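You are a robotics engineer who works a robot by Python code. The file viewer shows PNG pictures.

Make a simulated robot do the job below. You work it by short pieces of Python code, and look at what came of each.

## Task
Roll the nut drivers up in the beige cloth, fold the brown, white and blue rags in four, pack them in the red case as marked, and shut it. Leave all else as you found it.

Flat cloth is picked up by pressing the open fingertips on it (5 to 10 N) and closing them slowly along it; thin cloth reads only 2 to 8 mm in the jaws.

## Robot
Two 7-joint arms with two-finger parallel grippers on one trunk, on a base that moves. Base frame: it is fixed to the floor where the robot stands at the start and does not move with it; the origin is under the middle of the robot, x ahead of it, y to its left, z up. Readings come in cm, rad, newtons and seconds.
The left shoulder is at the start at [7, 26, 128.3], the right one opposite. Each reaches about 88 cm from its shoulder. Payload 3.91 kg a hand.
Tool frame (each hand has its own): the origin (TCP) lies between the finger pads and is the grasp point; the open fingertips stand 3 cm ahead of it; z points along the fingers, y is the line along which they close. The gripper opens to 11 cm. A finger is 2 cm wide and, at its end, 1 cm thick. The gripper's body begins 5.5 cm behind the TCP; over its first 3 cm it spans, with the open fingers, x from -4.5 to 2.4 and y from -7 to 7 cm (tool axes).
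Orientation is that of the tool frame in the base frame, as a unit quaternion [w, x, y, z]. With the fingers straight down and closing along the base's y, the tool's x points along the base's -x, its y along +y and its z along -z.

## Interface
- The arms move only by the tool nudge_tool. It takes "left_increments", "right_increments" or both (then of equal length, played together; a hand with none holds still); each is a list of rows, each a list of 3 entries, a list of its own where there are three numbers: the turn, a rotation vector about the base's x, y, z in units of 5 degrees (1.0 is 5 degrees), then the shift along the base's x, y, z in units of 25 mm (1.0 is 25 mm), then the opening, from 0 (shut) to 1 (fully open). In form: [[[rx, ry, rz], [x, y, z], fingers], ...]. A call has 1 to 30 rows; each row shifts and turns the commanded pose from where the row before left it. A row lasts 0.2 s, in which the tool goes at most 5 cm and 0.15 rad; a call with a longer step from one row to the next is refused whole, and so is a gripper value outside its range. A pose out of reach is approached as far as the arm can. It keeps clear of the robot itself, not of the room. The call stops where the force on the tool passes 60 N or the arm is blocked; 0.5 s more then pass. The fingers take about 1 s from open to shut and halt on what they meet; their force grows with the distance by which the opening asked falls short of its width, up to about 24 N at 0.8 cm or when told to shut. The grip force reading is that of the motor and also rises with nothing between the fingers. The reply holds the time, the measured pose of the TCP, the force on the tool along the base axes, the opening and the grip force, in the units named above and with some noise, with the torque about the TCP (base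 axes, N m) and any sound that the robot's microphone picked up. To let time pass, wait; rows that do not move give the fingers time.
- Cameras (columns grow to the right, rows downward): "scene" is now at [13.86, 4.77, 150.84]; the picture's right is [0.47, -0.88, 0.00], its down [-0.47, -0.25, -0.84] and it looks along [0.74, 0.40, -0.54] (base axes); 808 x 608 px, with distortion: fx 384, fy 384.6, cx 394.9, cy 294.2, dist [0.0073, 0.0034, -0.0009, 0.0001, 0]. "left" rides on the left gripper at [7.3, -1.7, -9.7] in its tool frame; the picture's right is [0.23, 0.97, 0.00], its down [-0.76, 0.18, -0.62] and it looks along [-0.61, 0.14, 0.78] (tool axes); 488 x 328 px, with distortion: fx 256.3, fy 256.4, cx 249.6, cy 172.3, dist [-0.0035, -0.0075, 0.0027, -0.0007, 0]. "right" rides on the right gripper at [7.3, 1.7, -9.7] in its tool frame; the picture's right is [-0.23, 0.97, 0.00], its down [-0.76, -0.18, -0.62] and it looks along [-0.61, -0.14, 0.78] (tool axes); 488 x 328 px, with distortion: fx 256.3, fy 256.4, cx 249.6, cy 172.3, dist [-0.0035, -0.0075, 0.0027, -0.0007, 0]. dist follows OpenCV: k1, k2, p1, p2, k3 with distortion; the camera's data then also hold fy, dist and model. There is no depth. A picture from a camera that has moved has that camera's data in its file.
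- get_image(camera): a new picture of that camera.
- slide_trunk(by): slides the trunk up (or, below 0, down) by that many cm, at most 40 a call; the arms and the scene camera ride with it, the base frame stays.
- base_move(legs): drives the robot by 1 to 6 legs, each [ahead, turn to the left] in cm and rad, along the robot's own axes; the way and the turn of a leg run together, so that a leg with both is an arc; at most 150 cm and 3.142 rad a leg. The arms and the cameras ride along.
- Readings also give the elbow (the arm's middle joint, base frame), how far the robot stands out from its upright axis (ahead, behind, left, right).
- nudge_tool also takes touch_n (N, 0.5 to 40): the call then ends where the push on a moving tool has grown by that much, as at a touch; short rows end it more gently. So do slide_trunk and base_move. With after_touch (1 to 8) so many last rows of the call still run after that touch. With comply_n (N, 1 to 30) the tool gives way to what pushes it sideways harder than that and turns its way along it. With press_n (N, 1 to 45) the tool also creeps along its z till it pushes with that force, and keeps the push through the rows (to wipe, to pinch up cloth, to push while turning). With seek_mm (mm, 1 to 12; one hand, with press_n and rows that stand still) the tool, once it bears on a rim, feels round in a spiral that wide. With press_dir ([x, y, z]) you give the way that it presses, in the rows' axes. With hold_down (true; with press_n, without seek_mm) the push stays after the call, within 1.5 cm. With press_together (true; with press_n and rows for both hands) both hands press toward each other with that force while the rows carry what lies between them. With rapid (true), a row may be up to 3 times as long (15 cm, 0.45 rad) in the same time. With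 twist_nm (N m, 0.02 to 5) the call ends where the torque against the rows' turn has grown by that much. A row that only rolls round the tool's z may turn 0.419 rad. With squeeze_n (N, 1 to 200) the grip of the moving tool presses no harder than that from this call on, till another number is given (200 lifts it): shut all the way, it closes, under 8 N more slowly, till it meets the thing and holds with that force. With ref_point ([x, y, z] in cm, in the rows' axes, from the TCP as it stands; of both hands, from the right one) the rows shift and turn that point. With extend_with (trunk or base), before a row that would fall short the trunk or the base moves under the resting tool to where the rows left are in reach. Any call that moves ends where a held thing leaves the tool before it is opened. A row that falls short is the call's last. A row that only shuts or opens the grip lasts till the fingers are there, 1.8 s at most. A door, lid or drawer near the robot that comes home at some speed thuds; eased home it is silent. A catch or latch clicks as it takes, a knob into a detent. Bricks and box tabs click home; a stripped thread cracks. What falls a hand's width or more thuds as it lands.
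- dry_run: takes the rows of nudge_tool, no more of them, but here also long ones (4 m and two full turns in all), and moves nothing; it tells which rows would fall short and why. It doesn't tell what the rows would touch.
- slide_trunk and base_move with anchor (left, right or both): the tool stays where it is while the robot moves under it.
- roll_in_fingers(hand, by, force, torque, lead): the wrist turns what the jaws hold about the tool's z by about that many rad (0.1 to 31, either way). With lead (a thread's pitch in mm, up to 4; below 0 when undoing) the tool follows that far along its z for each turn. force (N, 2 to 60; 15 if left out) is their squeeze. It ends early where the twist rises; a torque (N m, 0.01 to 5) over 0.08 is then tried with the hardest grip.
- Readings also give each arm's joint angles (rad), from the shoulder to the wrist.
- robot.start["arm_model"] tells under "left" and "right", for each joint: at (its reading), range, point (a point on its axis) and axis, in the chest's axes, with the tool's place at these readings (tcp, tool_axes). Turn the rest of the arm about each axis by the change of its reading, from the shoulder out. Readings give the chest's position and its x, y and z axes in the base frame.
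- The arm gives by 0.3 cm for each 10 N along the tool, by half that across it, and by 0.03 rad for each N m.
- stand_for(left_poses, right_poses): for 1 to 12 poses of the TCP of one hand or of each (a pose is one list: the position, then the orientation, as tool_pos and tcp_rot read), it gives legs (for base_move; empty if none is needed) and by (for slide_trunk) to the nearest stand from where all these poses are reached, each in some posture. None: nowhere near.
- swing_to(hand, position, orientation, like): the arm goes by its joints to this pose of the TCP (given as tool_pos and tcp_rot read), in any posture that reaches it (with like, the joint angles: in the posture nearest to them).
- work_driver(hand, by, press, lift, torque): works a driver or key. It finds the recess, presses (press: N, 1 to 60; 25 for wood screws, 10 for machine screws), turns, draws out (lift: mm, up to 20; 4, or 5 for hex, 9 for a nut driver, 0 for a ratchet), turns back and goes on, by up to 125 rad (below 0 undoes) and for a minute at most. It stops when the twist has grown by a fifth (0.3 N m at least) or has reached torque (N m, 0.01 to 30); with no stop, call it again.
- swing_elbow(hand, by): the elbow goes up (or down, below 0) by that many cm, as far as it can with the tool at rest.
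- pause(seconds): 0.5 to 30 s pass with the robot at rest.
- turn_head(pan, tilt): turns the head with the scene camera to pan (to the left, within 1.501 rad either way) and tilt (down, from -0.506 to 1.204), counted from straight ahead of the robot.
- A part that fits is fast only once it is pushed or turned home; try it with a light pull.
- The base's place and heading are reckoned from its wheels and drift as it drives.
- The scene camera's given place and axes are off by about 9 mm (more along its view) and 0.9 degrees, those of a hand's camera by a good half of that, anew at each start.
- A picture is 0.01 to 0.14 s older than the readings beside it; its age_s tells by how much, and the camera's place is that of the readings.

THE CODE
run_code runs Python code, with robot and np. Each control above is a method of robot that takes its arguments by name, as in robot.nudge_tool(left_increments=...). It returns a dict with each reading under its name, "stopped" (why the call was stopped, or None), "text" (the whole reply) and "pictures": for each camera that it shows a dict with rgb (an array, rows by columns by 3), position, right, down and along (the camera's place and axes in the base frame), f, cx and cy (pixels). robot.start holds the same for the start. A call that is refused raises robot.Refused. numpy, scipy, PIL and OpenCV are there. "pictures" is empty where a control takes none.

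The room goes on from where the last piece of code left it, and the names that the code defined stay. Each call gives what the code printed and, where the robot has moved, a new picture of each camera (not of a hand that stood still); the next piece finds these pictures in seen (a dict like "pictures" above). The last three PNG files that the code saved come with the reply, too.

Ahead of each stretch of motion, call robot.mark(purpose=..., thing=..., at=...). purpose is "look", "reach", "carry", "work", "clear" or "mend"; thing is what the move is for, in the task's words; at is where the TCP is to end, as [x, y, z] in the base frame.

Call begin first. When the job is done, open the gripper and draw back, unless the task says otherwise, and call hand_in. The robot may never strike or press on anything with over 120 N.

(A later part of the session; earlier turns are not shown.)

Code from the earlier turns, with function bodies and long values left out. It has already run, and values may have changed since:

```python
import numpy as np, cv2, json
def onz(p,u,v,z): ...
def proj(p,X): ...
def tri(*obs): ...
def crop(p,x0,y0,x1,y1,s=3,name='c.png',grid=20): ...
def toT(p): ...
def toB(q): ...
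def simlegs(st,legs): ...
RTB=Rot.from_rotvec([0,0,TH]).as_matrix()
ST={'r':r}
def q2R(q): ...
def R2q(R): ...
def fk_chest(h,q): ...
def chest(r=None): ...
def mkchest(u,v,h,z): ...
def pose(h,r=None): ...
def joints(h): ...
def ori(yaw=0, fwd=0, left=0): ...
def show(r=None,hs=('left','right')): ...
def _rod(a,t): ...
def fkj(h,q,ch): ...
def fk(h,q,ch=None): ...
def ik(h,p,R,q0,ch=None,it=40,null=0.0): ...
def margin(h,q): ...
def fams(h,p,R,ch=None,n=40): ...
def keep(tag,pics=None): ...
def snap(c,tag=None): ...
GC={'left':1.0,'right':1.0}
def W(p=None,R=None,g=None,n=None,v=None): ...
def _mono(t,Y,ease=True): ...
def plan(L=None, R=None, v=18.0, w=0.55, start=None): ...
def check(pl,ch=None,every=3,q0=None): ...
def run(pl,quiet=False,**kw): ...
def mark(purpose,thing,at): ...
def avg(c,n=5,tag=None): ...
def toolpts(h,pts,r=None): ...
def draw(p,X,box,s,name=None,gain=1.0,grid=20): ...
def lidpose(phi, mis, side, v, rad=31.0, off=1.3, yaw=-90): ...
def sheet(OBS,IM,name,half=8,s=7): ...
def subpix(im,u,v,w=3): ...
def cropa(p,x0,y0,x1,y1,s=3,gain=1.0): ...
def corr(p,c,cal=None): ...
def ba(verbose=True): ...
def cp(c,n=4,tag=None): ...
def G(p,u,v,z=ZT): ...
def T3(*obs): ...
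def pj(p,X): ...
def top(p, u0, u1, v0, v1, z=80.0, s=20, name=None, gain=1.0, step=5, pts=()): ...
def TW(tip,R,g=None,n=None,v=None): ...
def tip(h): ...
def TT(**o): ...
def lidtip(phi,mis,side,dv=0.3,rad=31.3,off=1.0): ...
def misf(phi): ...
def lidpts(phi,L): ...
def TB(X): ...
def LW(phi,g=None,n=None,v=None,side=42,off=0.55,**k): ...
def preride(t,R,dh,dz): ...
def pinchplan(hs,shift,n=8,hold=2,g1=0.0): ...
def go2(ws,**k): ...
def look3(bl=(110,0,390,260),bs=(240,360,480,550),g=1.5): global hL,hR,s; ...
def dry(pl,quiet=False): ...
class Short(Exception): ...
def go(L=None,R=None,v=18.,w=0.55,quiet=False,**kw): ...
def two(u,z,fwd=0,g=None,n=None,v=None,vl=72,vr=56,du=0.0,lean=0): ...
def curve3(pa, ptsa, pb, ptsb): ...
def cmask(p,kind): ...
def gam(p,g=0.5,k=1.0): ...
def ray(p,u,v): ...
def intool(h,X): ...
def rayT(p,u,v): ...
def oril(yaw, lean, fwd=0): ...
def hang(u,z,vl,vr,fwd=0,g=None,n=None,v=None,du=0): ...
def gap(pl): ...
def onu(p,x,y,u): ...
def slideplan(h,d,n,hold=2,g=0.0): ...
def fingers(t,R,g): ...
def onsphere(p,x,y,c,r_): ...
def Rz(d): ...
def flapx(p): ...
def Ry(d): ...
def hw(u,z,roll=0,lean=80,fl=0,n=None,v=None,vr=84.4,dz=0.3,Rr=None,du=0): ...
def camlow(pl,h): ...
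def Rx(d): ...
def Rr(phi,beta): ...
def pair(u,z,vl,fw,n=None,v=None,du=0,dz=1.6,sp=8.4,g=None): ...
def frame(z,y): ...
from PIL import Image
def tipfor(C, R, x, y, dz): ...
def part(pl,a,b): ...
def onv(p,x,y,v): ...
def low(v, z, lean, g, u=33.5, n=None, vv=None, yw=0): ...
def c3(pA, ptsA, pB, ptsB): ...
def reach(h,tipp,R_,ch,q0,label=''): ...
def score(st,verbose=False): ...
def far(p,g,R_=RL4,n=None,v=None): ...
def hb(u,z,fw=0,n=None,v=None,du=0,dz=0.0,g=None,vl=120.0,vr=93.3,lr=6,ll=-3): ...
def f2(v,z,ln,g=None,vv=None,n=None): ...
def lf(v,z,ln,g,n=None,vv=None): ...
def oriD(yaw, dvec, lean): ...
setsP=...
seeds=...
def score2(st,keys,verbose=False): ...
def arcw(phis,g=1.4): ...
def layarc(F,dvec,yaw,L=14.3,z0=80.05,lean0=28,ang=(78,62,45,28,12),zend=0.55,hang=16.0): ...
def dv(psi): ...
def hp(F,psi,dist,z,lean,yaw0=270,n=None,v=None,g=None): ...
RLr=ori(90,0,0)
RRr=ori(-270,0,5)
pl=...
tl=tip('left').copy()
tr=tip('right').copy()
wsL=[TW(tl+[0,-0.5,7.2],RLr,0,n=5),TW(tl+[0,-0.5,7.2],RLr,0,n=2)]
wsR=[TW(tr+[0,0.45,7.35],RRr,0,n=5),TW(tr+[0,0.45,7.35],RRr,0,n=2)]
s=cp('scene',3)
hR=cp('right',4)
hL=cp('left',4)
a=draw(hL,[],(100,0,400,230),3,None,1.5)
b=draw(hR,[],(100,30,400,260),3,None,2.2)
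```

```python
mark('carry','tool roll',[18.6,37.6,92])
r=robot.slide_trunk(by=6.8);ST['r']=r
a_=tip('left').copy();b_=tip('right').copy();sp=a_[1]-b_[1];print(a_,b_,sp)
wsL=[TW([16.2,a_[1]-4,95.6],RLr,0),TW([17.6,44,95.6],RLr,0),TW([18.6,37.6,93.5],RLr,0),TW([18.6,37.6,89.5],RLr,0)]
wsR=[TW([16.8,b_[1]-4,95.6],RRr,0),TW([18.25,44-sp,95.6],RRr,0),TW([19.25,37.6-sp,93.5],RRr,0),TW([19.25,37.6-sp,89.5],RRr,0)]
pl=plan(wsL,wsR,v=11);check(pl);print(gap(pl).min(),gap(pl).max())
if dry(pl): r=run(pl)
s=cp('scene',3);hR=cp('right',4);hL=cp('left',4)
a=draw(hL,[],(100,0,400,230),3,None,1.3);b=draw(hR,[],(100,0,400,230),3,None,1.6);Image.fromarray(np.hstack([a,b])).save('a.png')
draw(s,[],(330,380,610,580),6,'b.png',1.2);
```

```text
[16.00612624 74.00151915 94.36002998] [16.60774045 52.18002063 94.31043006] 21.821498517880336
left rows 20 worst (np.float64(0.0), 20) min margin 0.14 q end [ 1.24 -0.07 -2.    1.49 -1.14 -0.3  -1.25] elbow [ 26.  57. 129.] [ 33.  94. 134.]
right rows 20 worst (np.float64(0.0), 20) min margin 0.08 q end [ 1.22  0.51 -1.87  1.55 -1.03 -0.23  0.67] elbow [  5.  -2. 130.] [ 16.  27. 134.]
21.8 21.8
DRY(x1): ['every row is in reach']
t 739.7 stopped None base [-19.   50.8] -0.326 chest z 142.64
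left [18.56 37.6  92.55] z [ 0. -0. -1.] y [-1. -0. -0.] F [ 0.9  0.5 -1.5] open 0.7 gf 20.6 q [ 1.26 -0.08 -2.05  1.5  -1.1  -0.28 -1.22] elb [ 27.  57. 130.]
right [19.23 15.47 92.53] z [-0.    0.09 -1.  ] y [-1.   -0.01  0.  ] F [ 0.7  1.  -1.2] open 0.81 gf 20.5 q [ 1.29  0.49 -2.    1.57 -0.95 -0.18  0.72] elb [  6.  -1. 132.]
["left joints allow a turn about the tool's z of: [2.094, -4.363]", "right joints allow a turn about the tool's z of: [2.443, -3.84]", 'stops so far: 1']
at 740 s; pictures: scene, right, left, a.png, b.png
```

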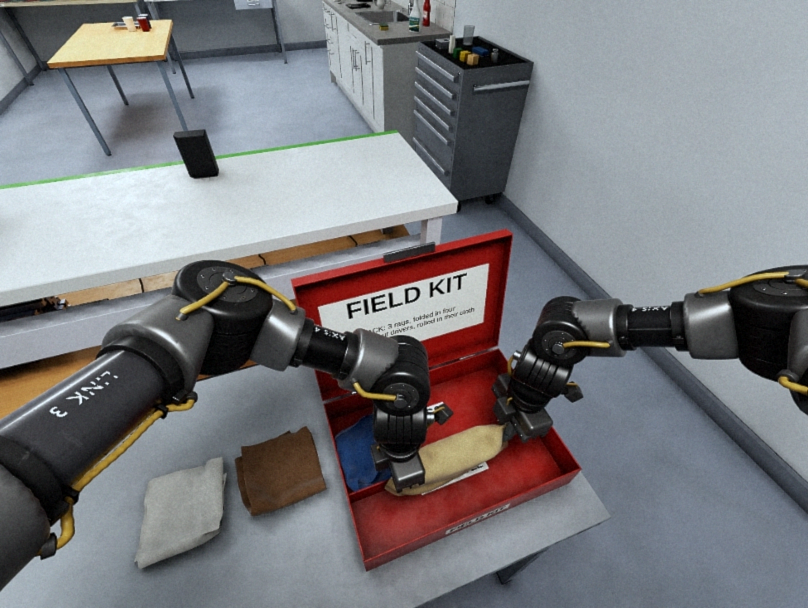

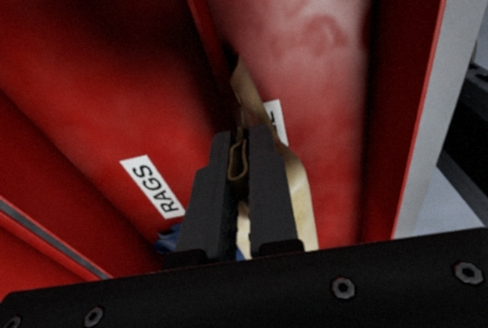

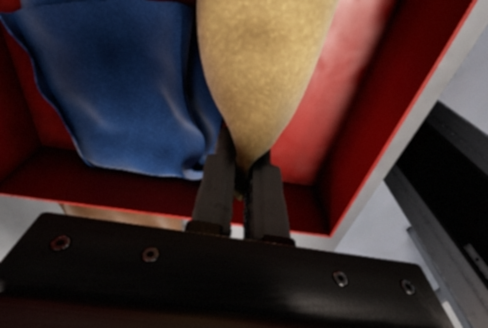

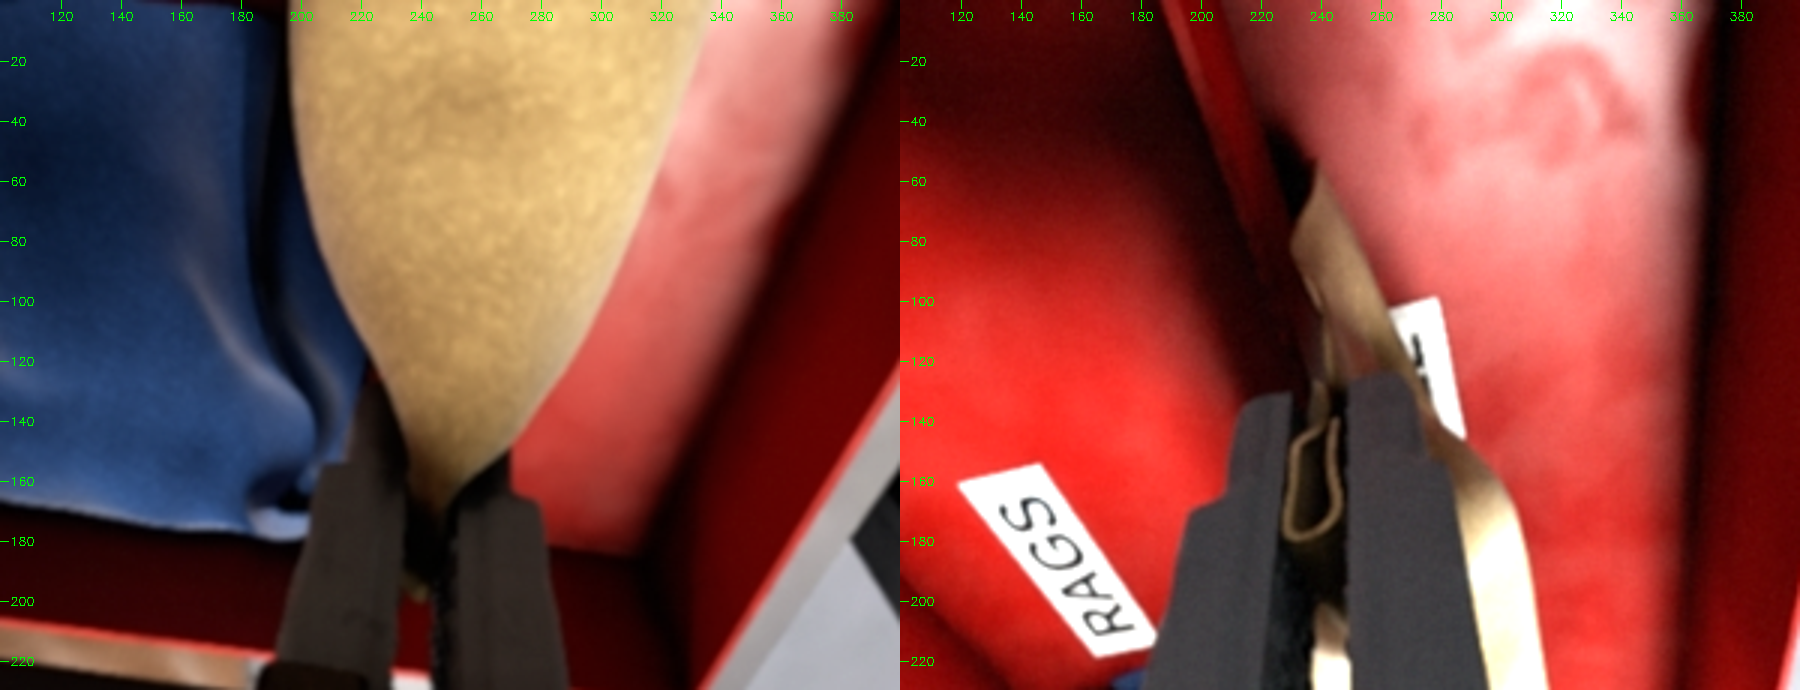

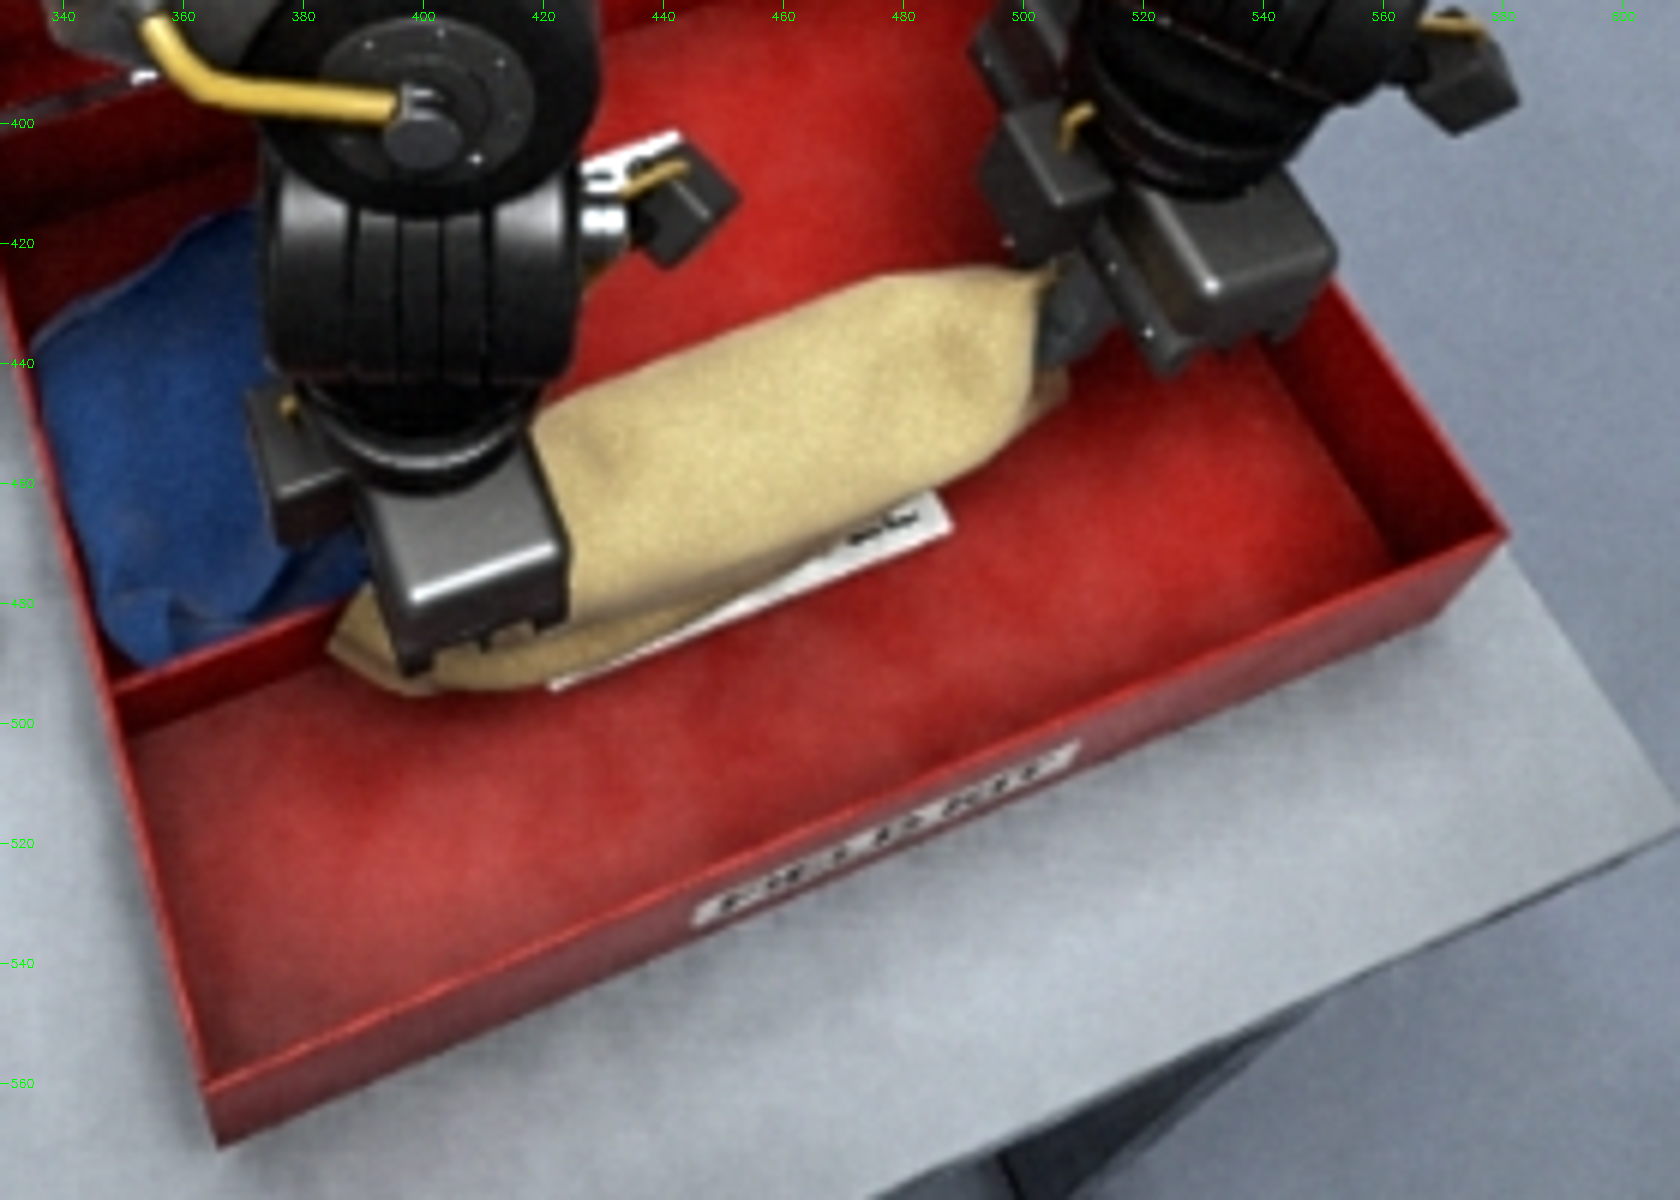

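```python
pts=[(18.3,88.0),(16.3,86.8),(14.6,85.0),(13.7,83.0),(13.5,81.2)]
wsL=[TW([u_,37.6,z_],RLr,0) for u_,z_ in pts];wsR=[TW([u_+0.65,37.6-sp,z_],RRr,0) for u_,z_ in pts]
wsL.append(TW([13.5,37.85,80.7],RLr,0,n=2));wsR.append(TW([14.15,37.6-sp-0.25,80.7],RRr,0,n=2))
mark('carry','tool roll',[13.5,37.85,83.7])
go(wsL,wsR,v=6)
s=cp('scene',3);hR=cp('right',4);hL=cp('left',4)
a=draw(hL,[],(100,0,400,230),3,None,1.3);b=draw(hR,[],(100,0,400,230),3,None,1.6);Image.fromarray(np.hstack([a,b])).save('a.png')
draw(s,[],(330,380,610,580),6,'b.png',1.2);
```

```text
t 742.7 stopped None base [-19.   50.8] -0.326 chest z 142.69
left [13.52 37.83 83.94] z [ 0. -0. -1.] y [-1. -0. -0.] F [1.4 0.7 7.1] open 0.68 gf 20.5 q [ 1.07 -0.16 -2.15  1.33 -0.98 -0.37 -1.3 ] elb [ 23.  55. 123.]
right [14.12 15.34 83.83] z [ 0.01  0.09 -1.  ] y [-1.    0.   -0.01] F [0.4 1.1 1.4] open 0.79 gf 19.7 q [ 1.11  0.5  -2.06  1.48 -0.76 -0.27  0.61] elb [  3.  -1. 126.]
["left joints allow a turn about the tool's z of: [1.92, -6.283]", "right joints allow a turn about the tool's z of: [2.793, -3.84]", 'stops so far: 1']
at 743 s; pictures: scene, right, left, a.png, b.png
```

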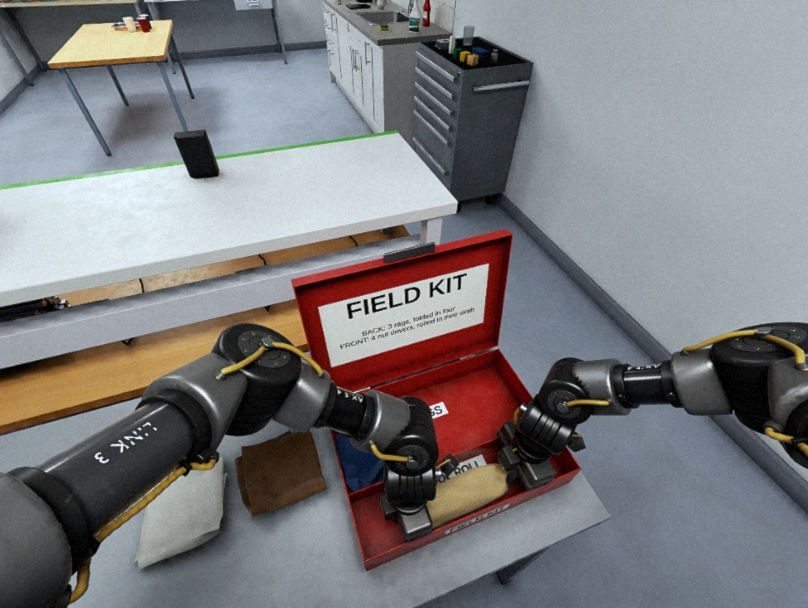

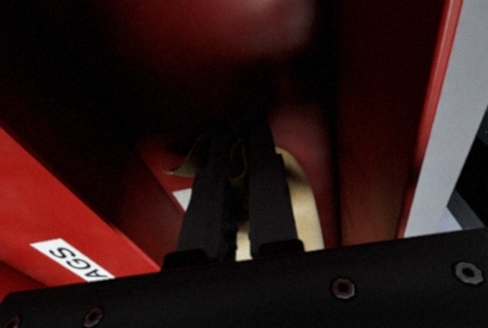

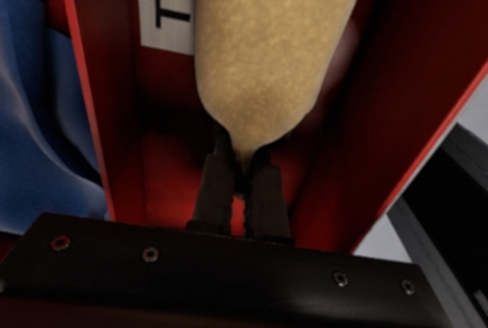

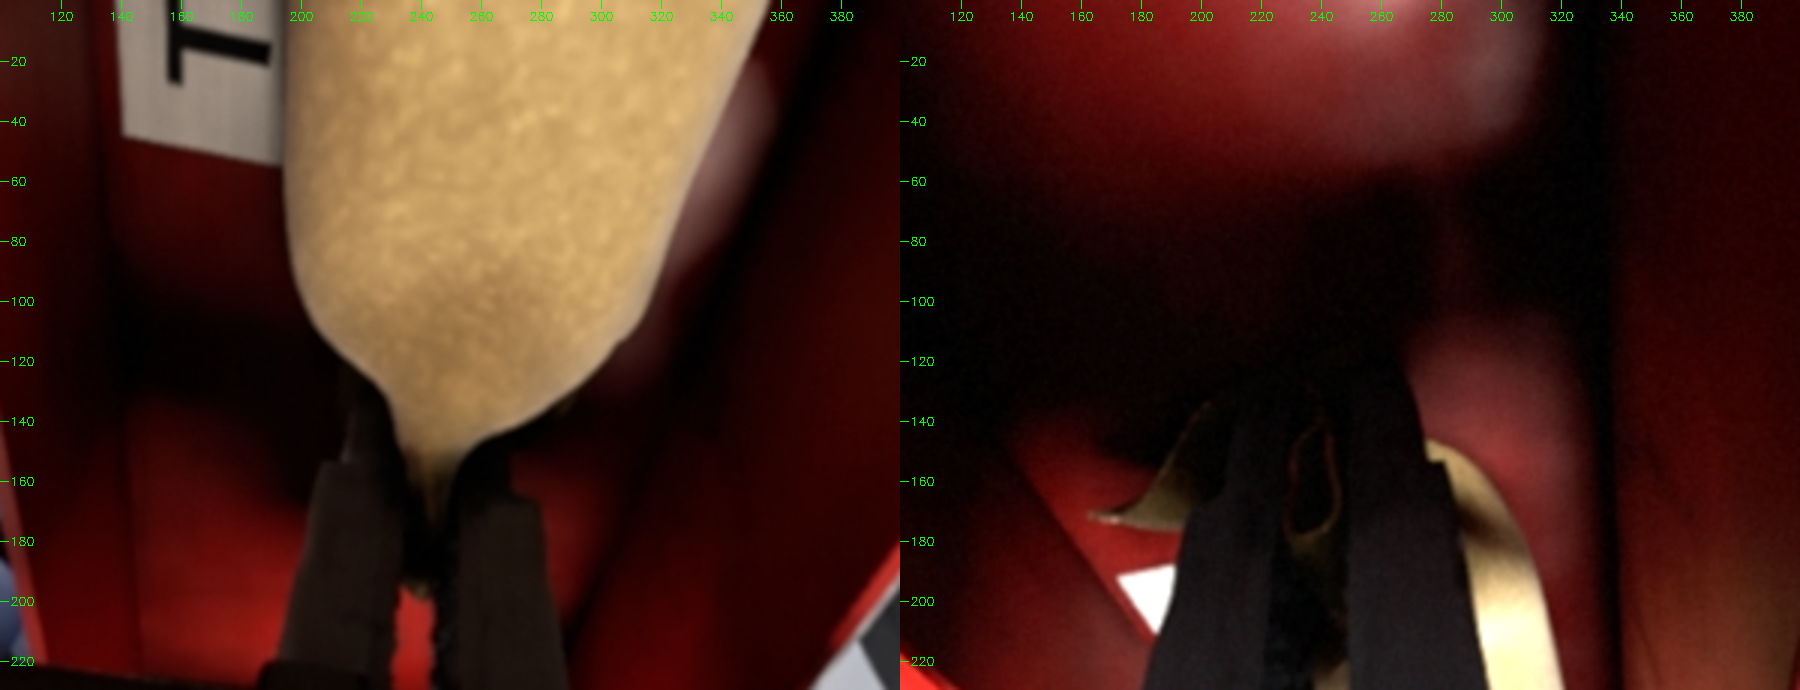

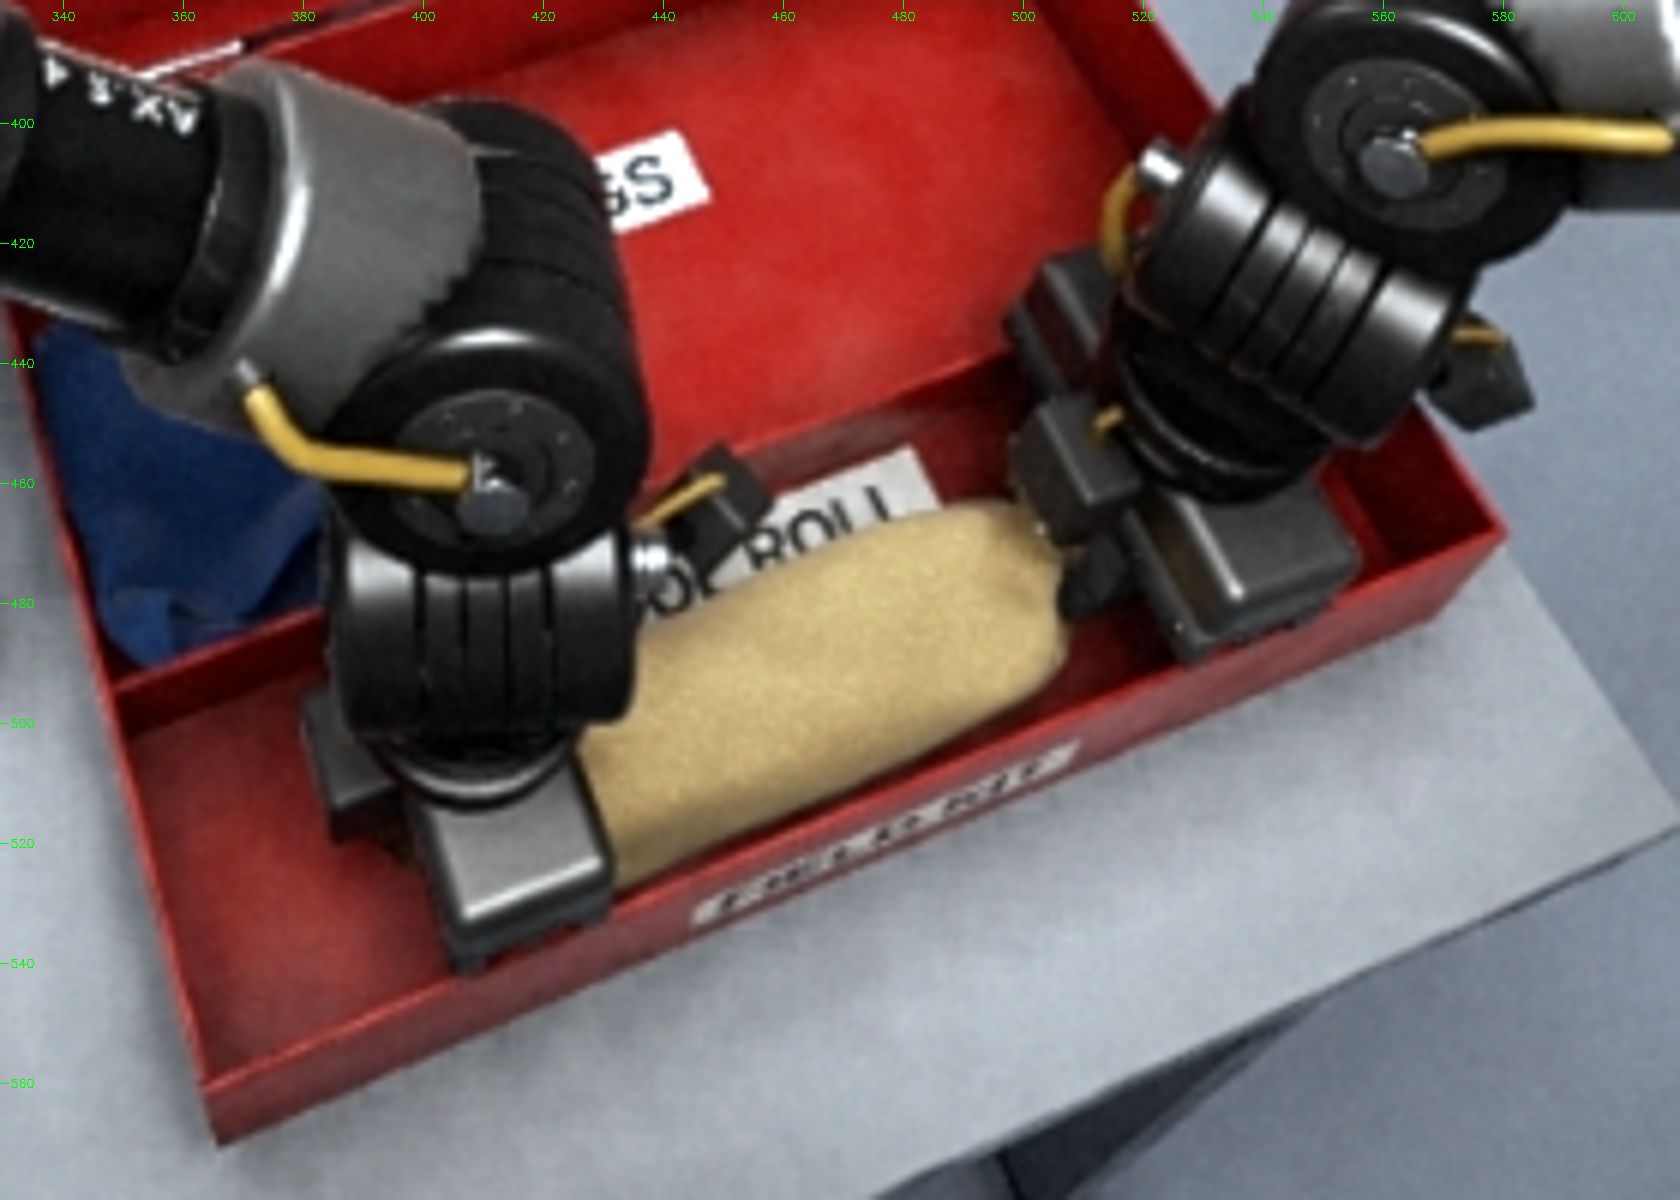

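```python
a_=tip('left').copy();b_=tip('right').copy()
mark('clear','tool roll',[13.5,40,96])
wsL=[TW([a_[0],a_[1],81.3],RLr,4.6,n=4),TW([a_[0],a_[1]+0.6,86],RLr,5.0,n=3),TW([15,43,94],ori(95,0,0),6)]
wsR=[TW([b_[0],b_[1],81.2],RRr,4.6,n=4),TW([b_[0],b_[1]-0.6,86],RRr,5.0,n=3),TW([15,9,96],ori(-270,8,15),5)]
go(wsL,wsR,v=14)
s=cp('scene',4);hR=cp('right',4);hL=cp('left',4)
draw(s,[],(330,380,610,580),6,'a.png',1.2);draw(hR,[],(60,0,440,230),4,'b.png',1.3)
Fw=(37.0,18.6)
setsP['w']=('left',[('pk',(24,73,80.3),ori(135)),('up',(31,80,104),ori(135)),('mid',(29,45,106),ori(200,5,-5))]+[(str(i),w_['p']+3*w_['R'][:,2],w_['R']) for i,w_ in enumerate([hp(Fw,30,0.2,96,20),hp(Fw,44,11.8,89.8,26),hp(Fw,46,16,82.3,14)])])
seeds['w']=[1.1,0.8,-1.9,2,-1,-0.5,-0.9]
for z_ in (142.7,137,133): print(z_);score2((-19,50.8,-0.326,z_),['w'],True)
```

```text
t 747.1 stopped None base [-19.   50.8] -0.326 chest z 142.59
left [14.99 43.03 96.75] z [ 0.  0. -1.] y [-1.   -0.08 -0.  ] F [ 0.7  0.4 -0.1] open 6.01 gf 0.1 q [ 1.3   0.02 -1.99  1.86 -1.24 -0.38 -0.9 ] elb [ 29.  60. 131.]
right [14.57  8.18 98.79] z [ 0.14  0.26 -0.96] y [-0.99  0.02 -0.14] F [1.7 1.  0.5] open 5.02 gf 0.0 q [ 1.36  0.89 -1.96  1.83 -0.8  -0.11  0.52] elb [ -6. -10. 136.]
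["left joints allow a turn about the tool's z of: [2.269, -3.84]", "right joints allow a turn about the tool's z of: [2.618, -3.665]", 'stops so far: 1']
142.7
w pk 0.0 0.53 [ 0.65  0.88 -1.48  1.69 -0.93 -0.6  -1.45] [ 20.  94. 122.]
w up 0.0 0.19 [ 1.52  1.2  -1.87  2.09 -1.27 -0.19 -1.17] [ 22. 100. 141.]
w mid 0.0 0.33 [ 1.65  0.26 -1.97  1.93 -1.14 -0.17  0.74] [ 34.  68. 144.]
w 0 0.0 0.04 [ 0.92 -0.36 -0.81  0.59 -0.58 -1.12 -0.36] [ 18.  49. 123.]
w 1 0.0 0.4 [ 0.66 -0.01 -1.11  1.28 -0.74 -1.12 -0.14] [ 18.  63. 114.]
w 2 0.0 0.34 [ 0.63 -0.06 -1.08  1.03 -0.82 -1.03 -0.21] [ 16.  61. 113.]
137
w pk 0.0 0.42 [ 0.83  0.94 -1.6   1.88 -1.04 -0.58 -1.24] [ 22.  95. 120.]
w up 0.0 0.12 [ 1.78  1.22 -1.98  2.17 -1.35 -0.06 -1.1 ] [ 22. 101. 139.]
w mid 0.0 0.33 [ 1.8   0.26 -1.97  2.   -1.13 -0.05  0.81] [ 33.  68. 144.]
w 0 0.0 0.05 [ 1.03 -0.35 -0.81  0.66 -0.93 -1.16 -0.03] [ 20.  49. 121.]
w 1 0.0 0.34 [ 0.64 -0.06 -0.87  1.39 -1.07 -1.28 -0.03] [ 17.  61. 108.]
w 2 0.0 0.3 [ 0.55 -0.1  -0.79  1.2  -1.04 -1.29 -0.22] [ 14.  61. 106.]
133
w pk 0.0 0.36 [ 0.98  0.97 -1.71  2.01 -1.11 -0.55 -1.11] [ 24.  95. 119.]
w up 0.0 0.07 [ 1.96  1.21 -2.05  2.21 -1.4   0.04 -1.06] [ 21. 101. 138.]
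w mid 0.0 0.34 [ 1.9   0.27 -1.96  2.03 -1.13  0.04  0.83] [ 32.  69. 144.]
w 0 0.0 0.04 [ 1.16 -0.36 -0.88  0.62 -1.17 -1.07  0.24] [ 22.  48. 121.]
w 1 0.0 0.32 [ 1.25 -0.03 -1.7   1.48 -1.14 -0.69  0.93] [ 28.  58. 121.]
w 2 0.0 0.31 [ 1.14 -0.05 -1.71  1.31 -1.15 -0.57  0.78] [ 27.  58. 117.]
at 747 s; pictures: scene, right, left, a.png, b.png
```

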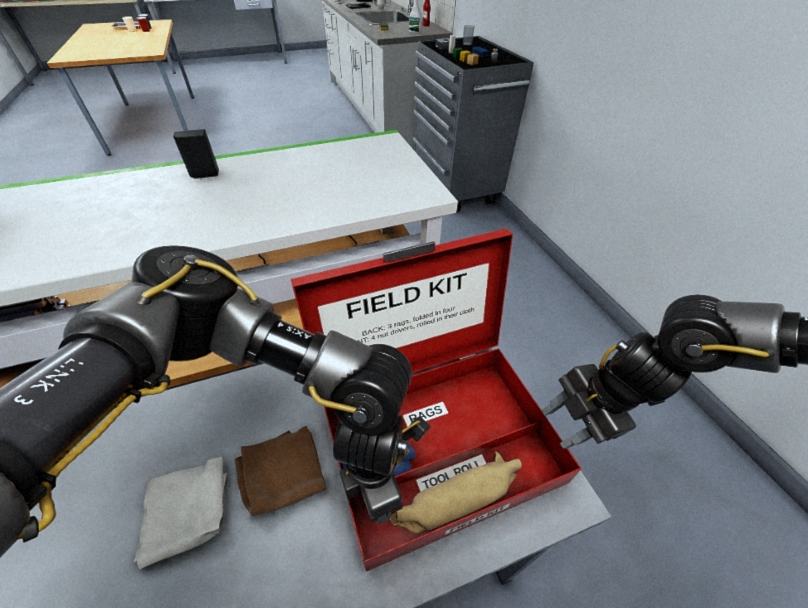

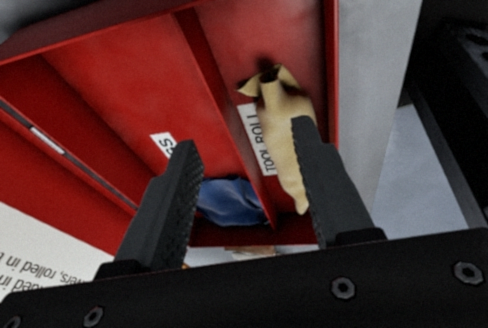

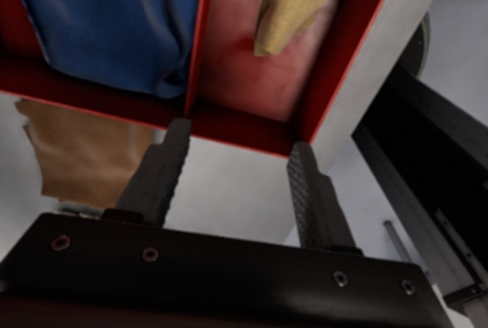

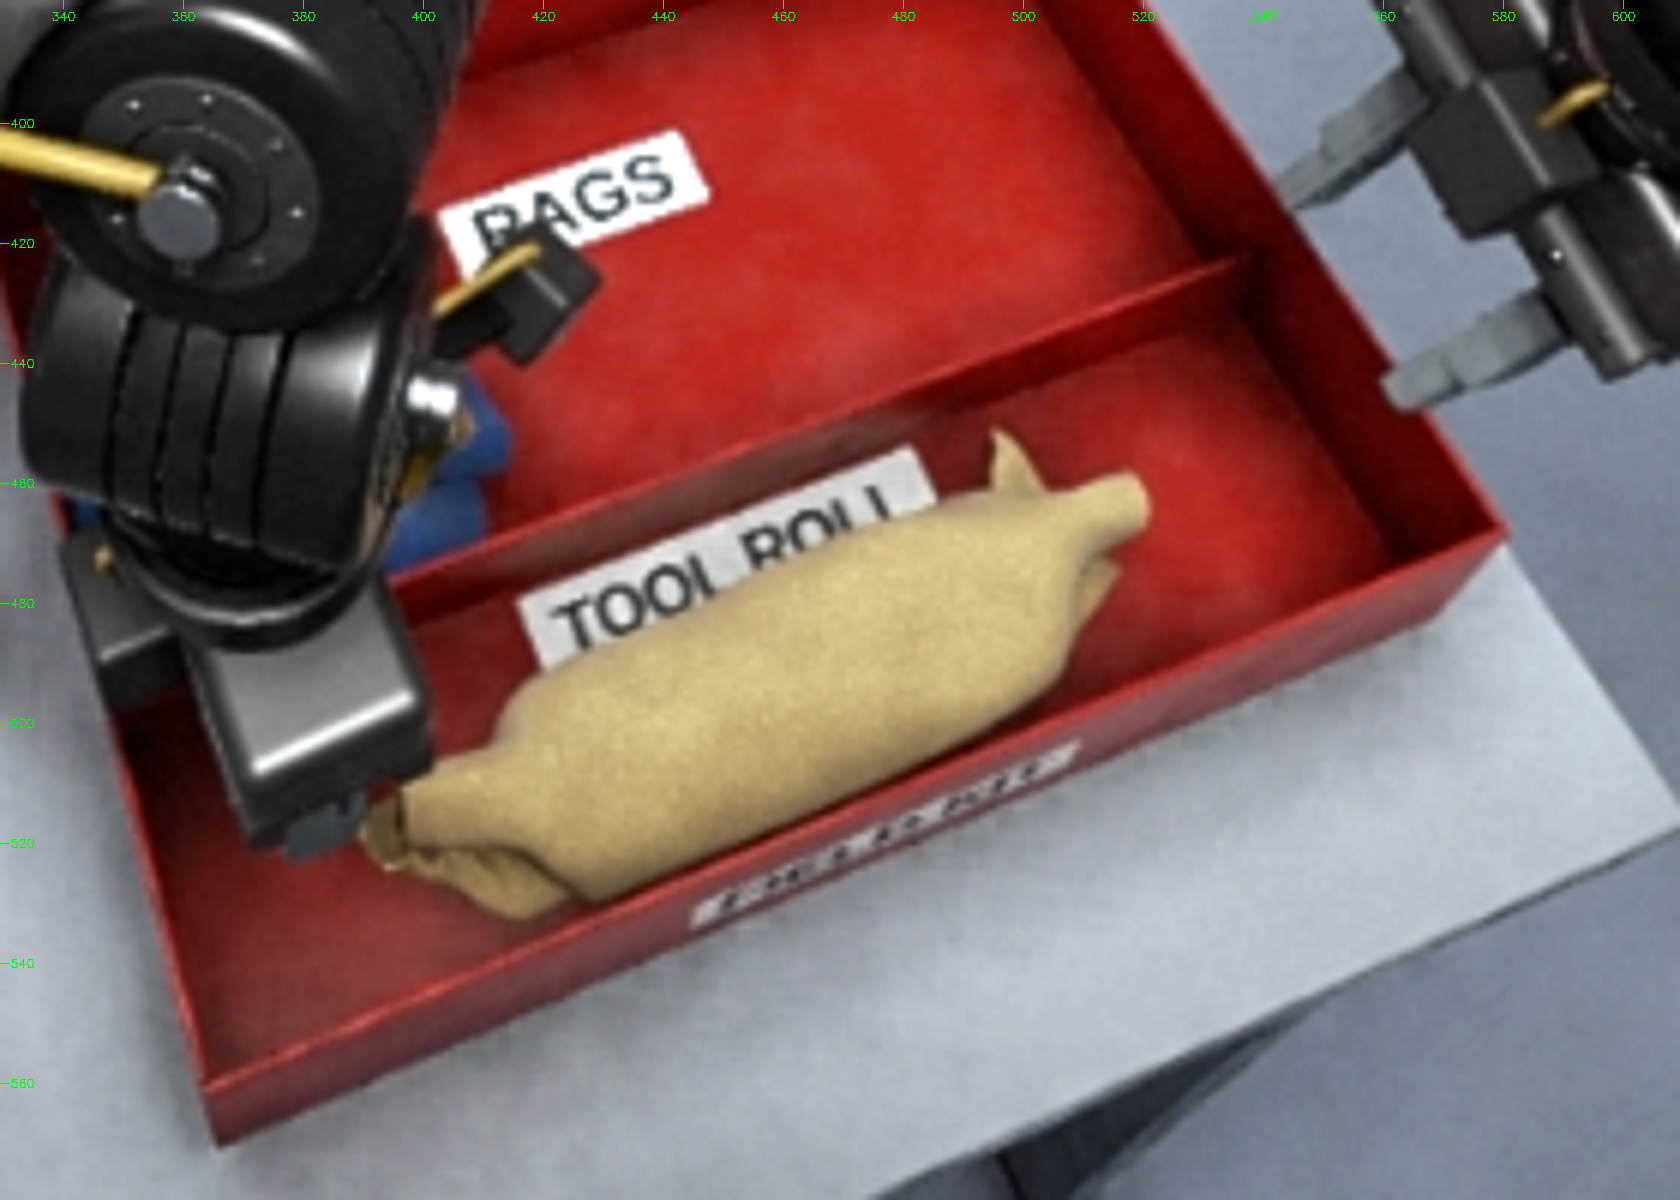

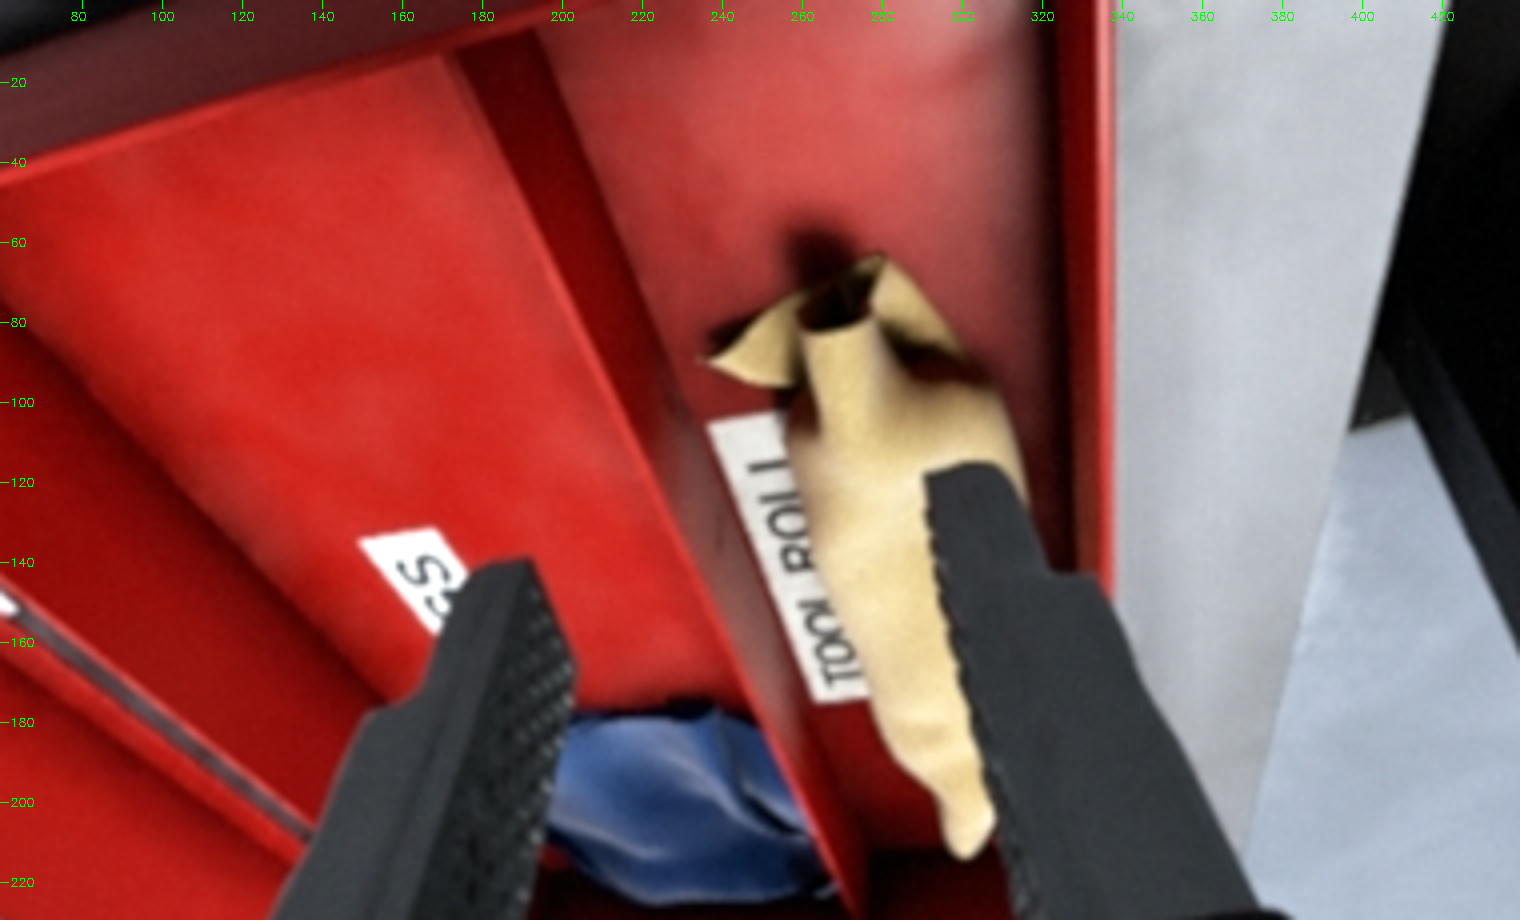

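```python
mark('reach','white rag',[24.4,73.2,88])
go([TW([19,60,96],ori(115),7),TW([24.4,73.2,91],ori(135),7.2)],[TW([15.5,8,104],ori(-270,14,22)),TW([16,7,110],ori(-270,20,28),1.5)],v=18,quiet=True)
r=robot.slide_trunk(by=-5.5);ST['r']=r;show()
s=cp('scene',4);hL=cp('left',5)
a=top(s,15,43,63,91,81.0,28,None,1.0);b=top(hL,15,43,63,91,81.0,28,None,1.0)
Image.fromarray(np.hstack([a,b])).save('a.png')
draw(hL,[],(0,0,488,260),4,'b.png',1.1);
```

```text
t 750.9 stopped None base [-19.   50.8] -0.326 chest z 137.27
left [24.45 73.22 88.56] z [-0.01 -0.   -1.  ] y [-0.71 -0.71  0.01] F [ 0.8  0.6 -0.3] open 7.11 gf 0.0 q [ 1.24  0.94 -2.06  2.03 -0.94 -0.48 -1.05] elb [ 27.  93. 128.]
right [ 15.     5.58 107.02] z [ 0.33  0.46 -0.83] y [-0.94  0.09 -0.32] F [2.4 1.1 1.7] open 1.52 gf 0.0 q [ 1.54  1.18 -1.85  1.98 -0.77  0.16  0.48] elb [-15. -14. 136.]
['stops so far: 1']
at 751 s; pictures: scene, right, left, a.png, b.png
```

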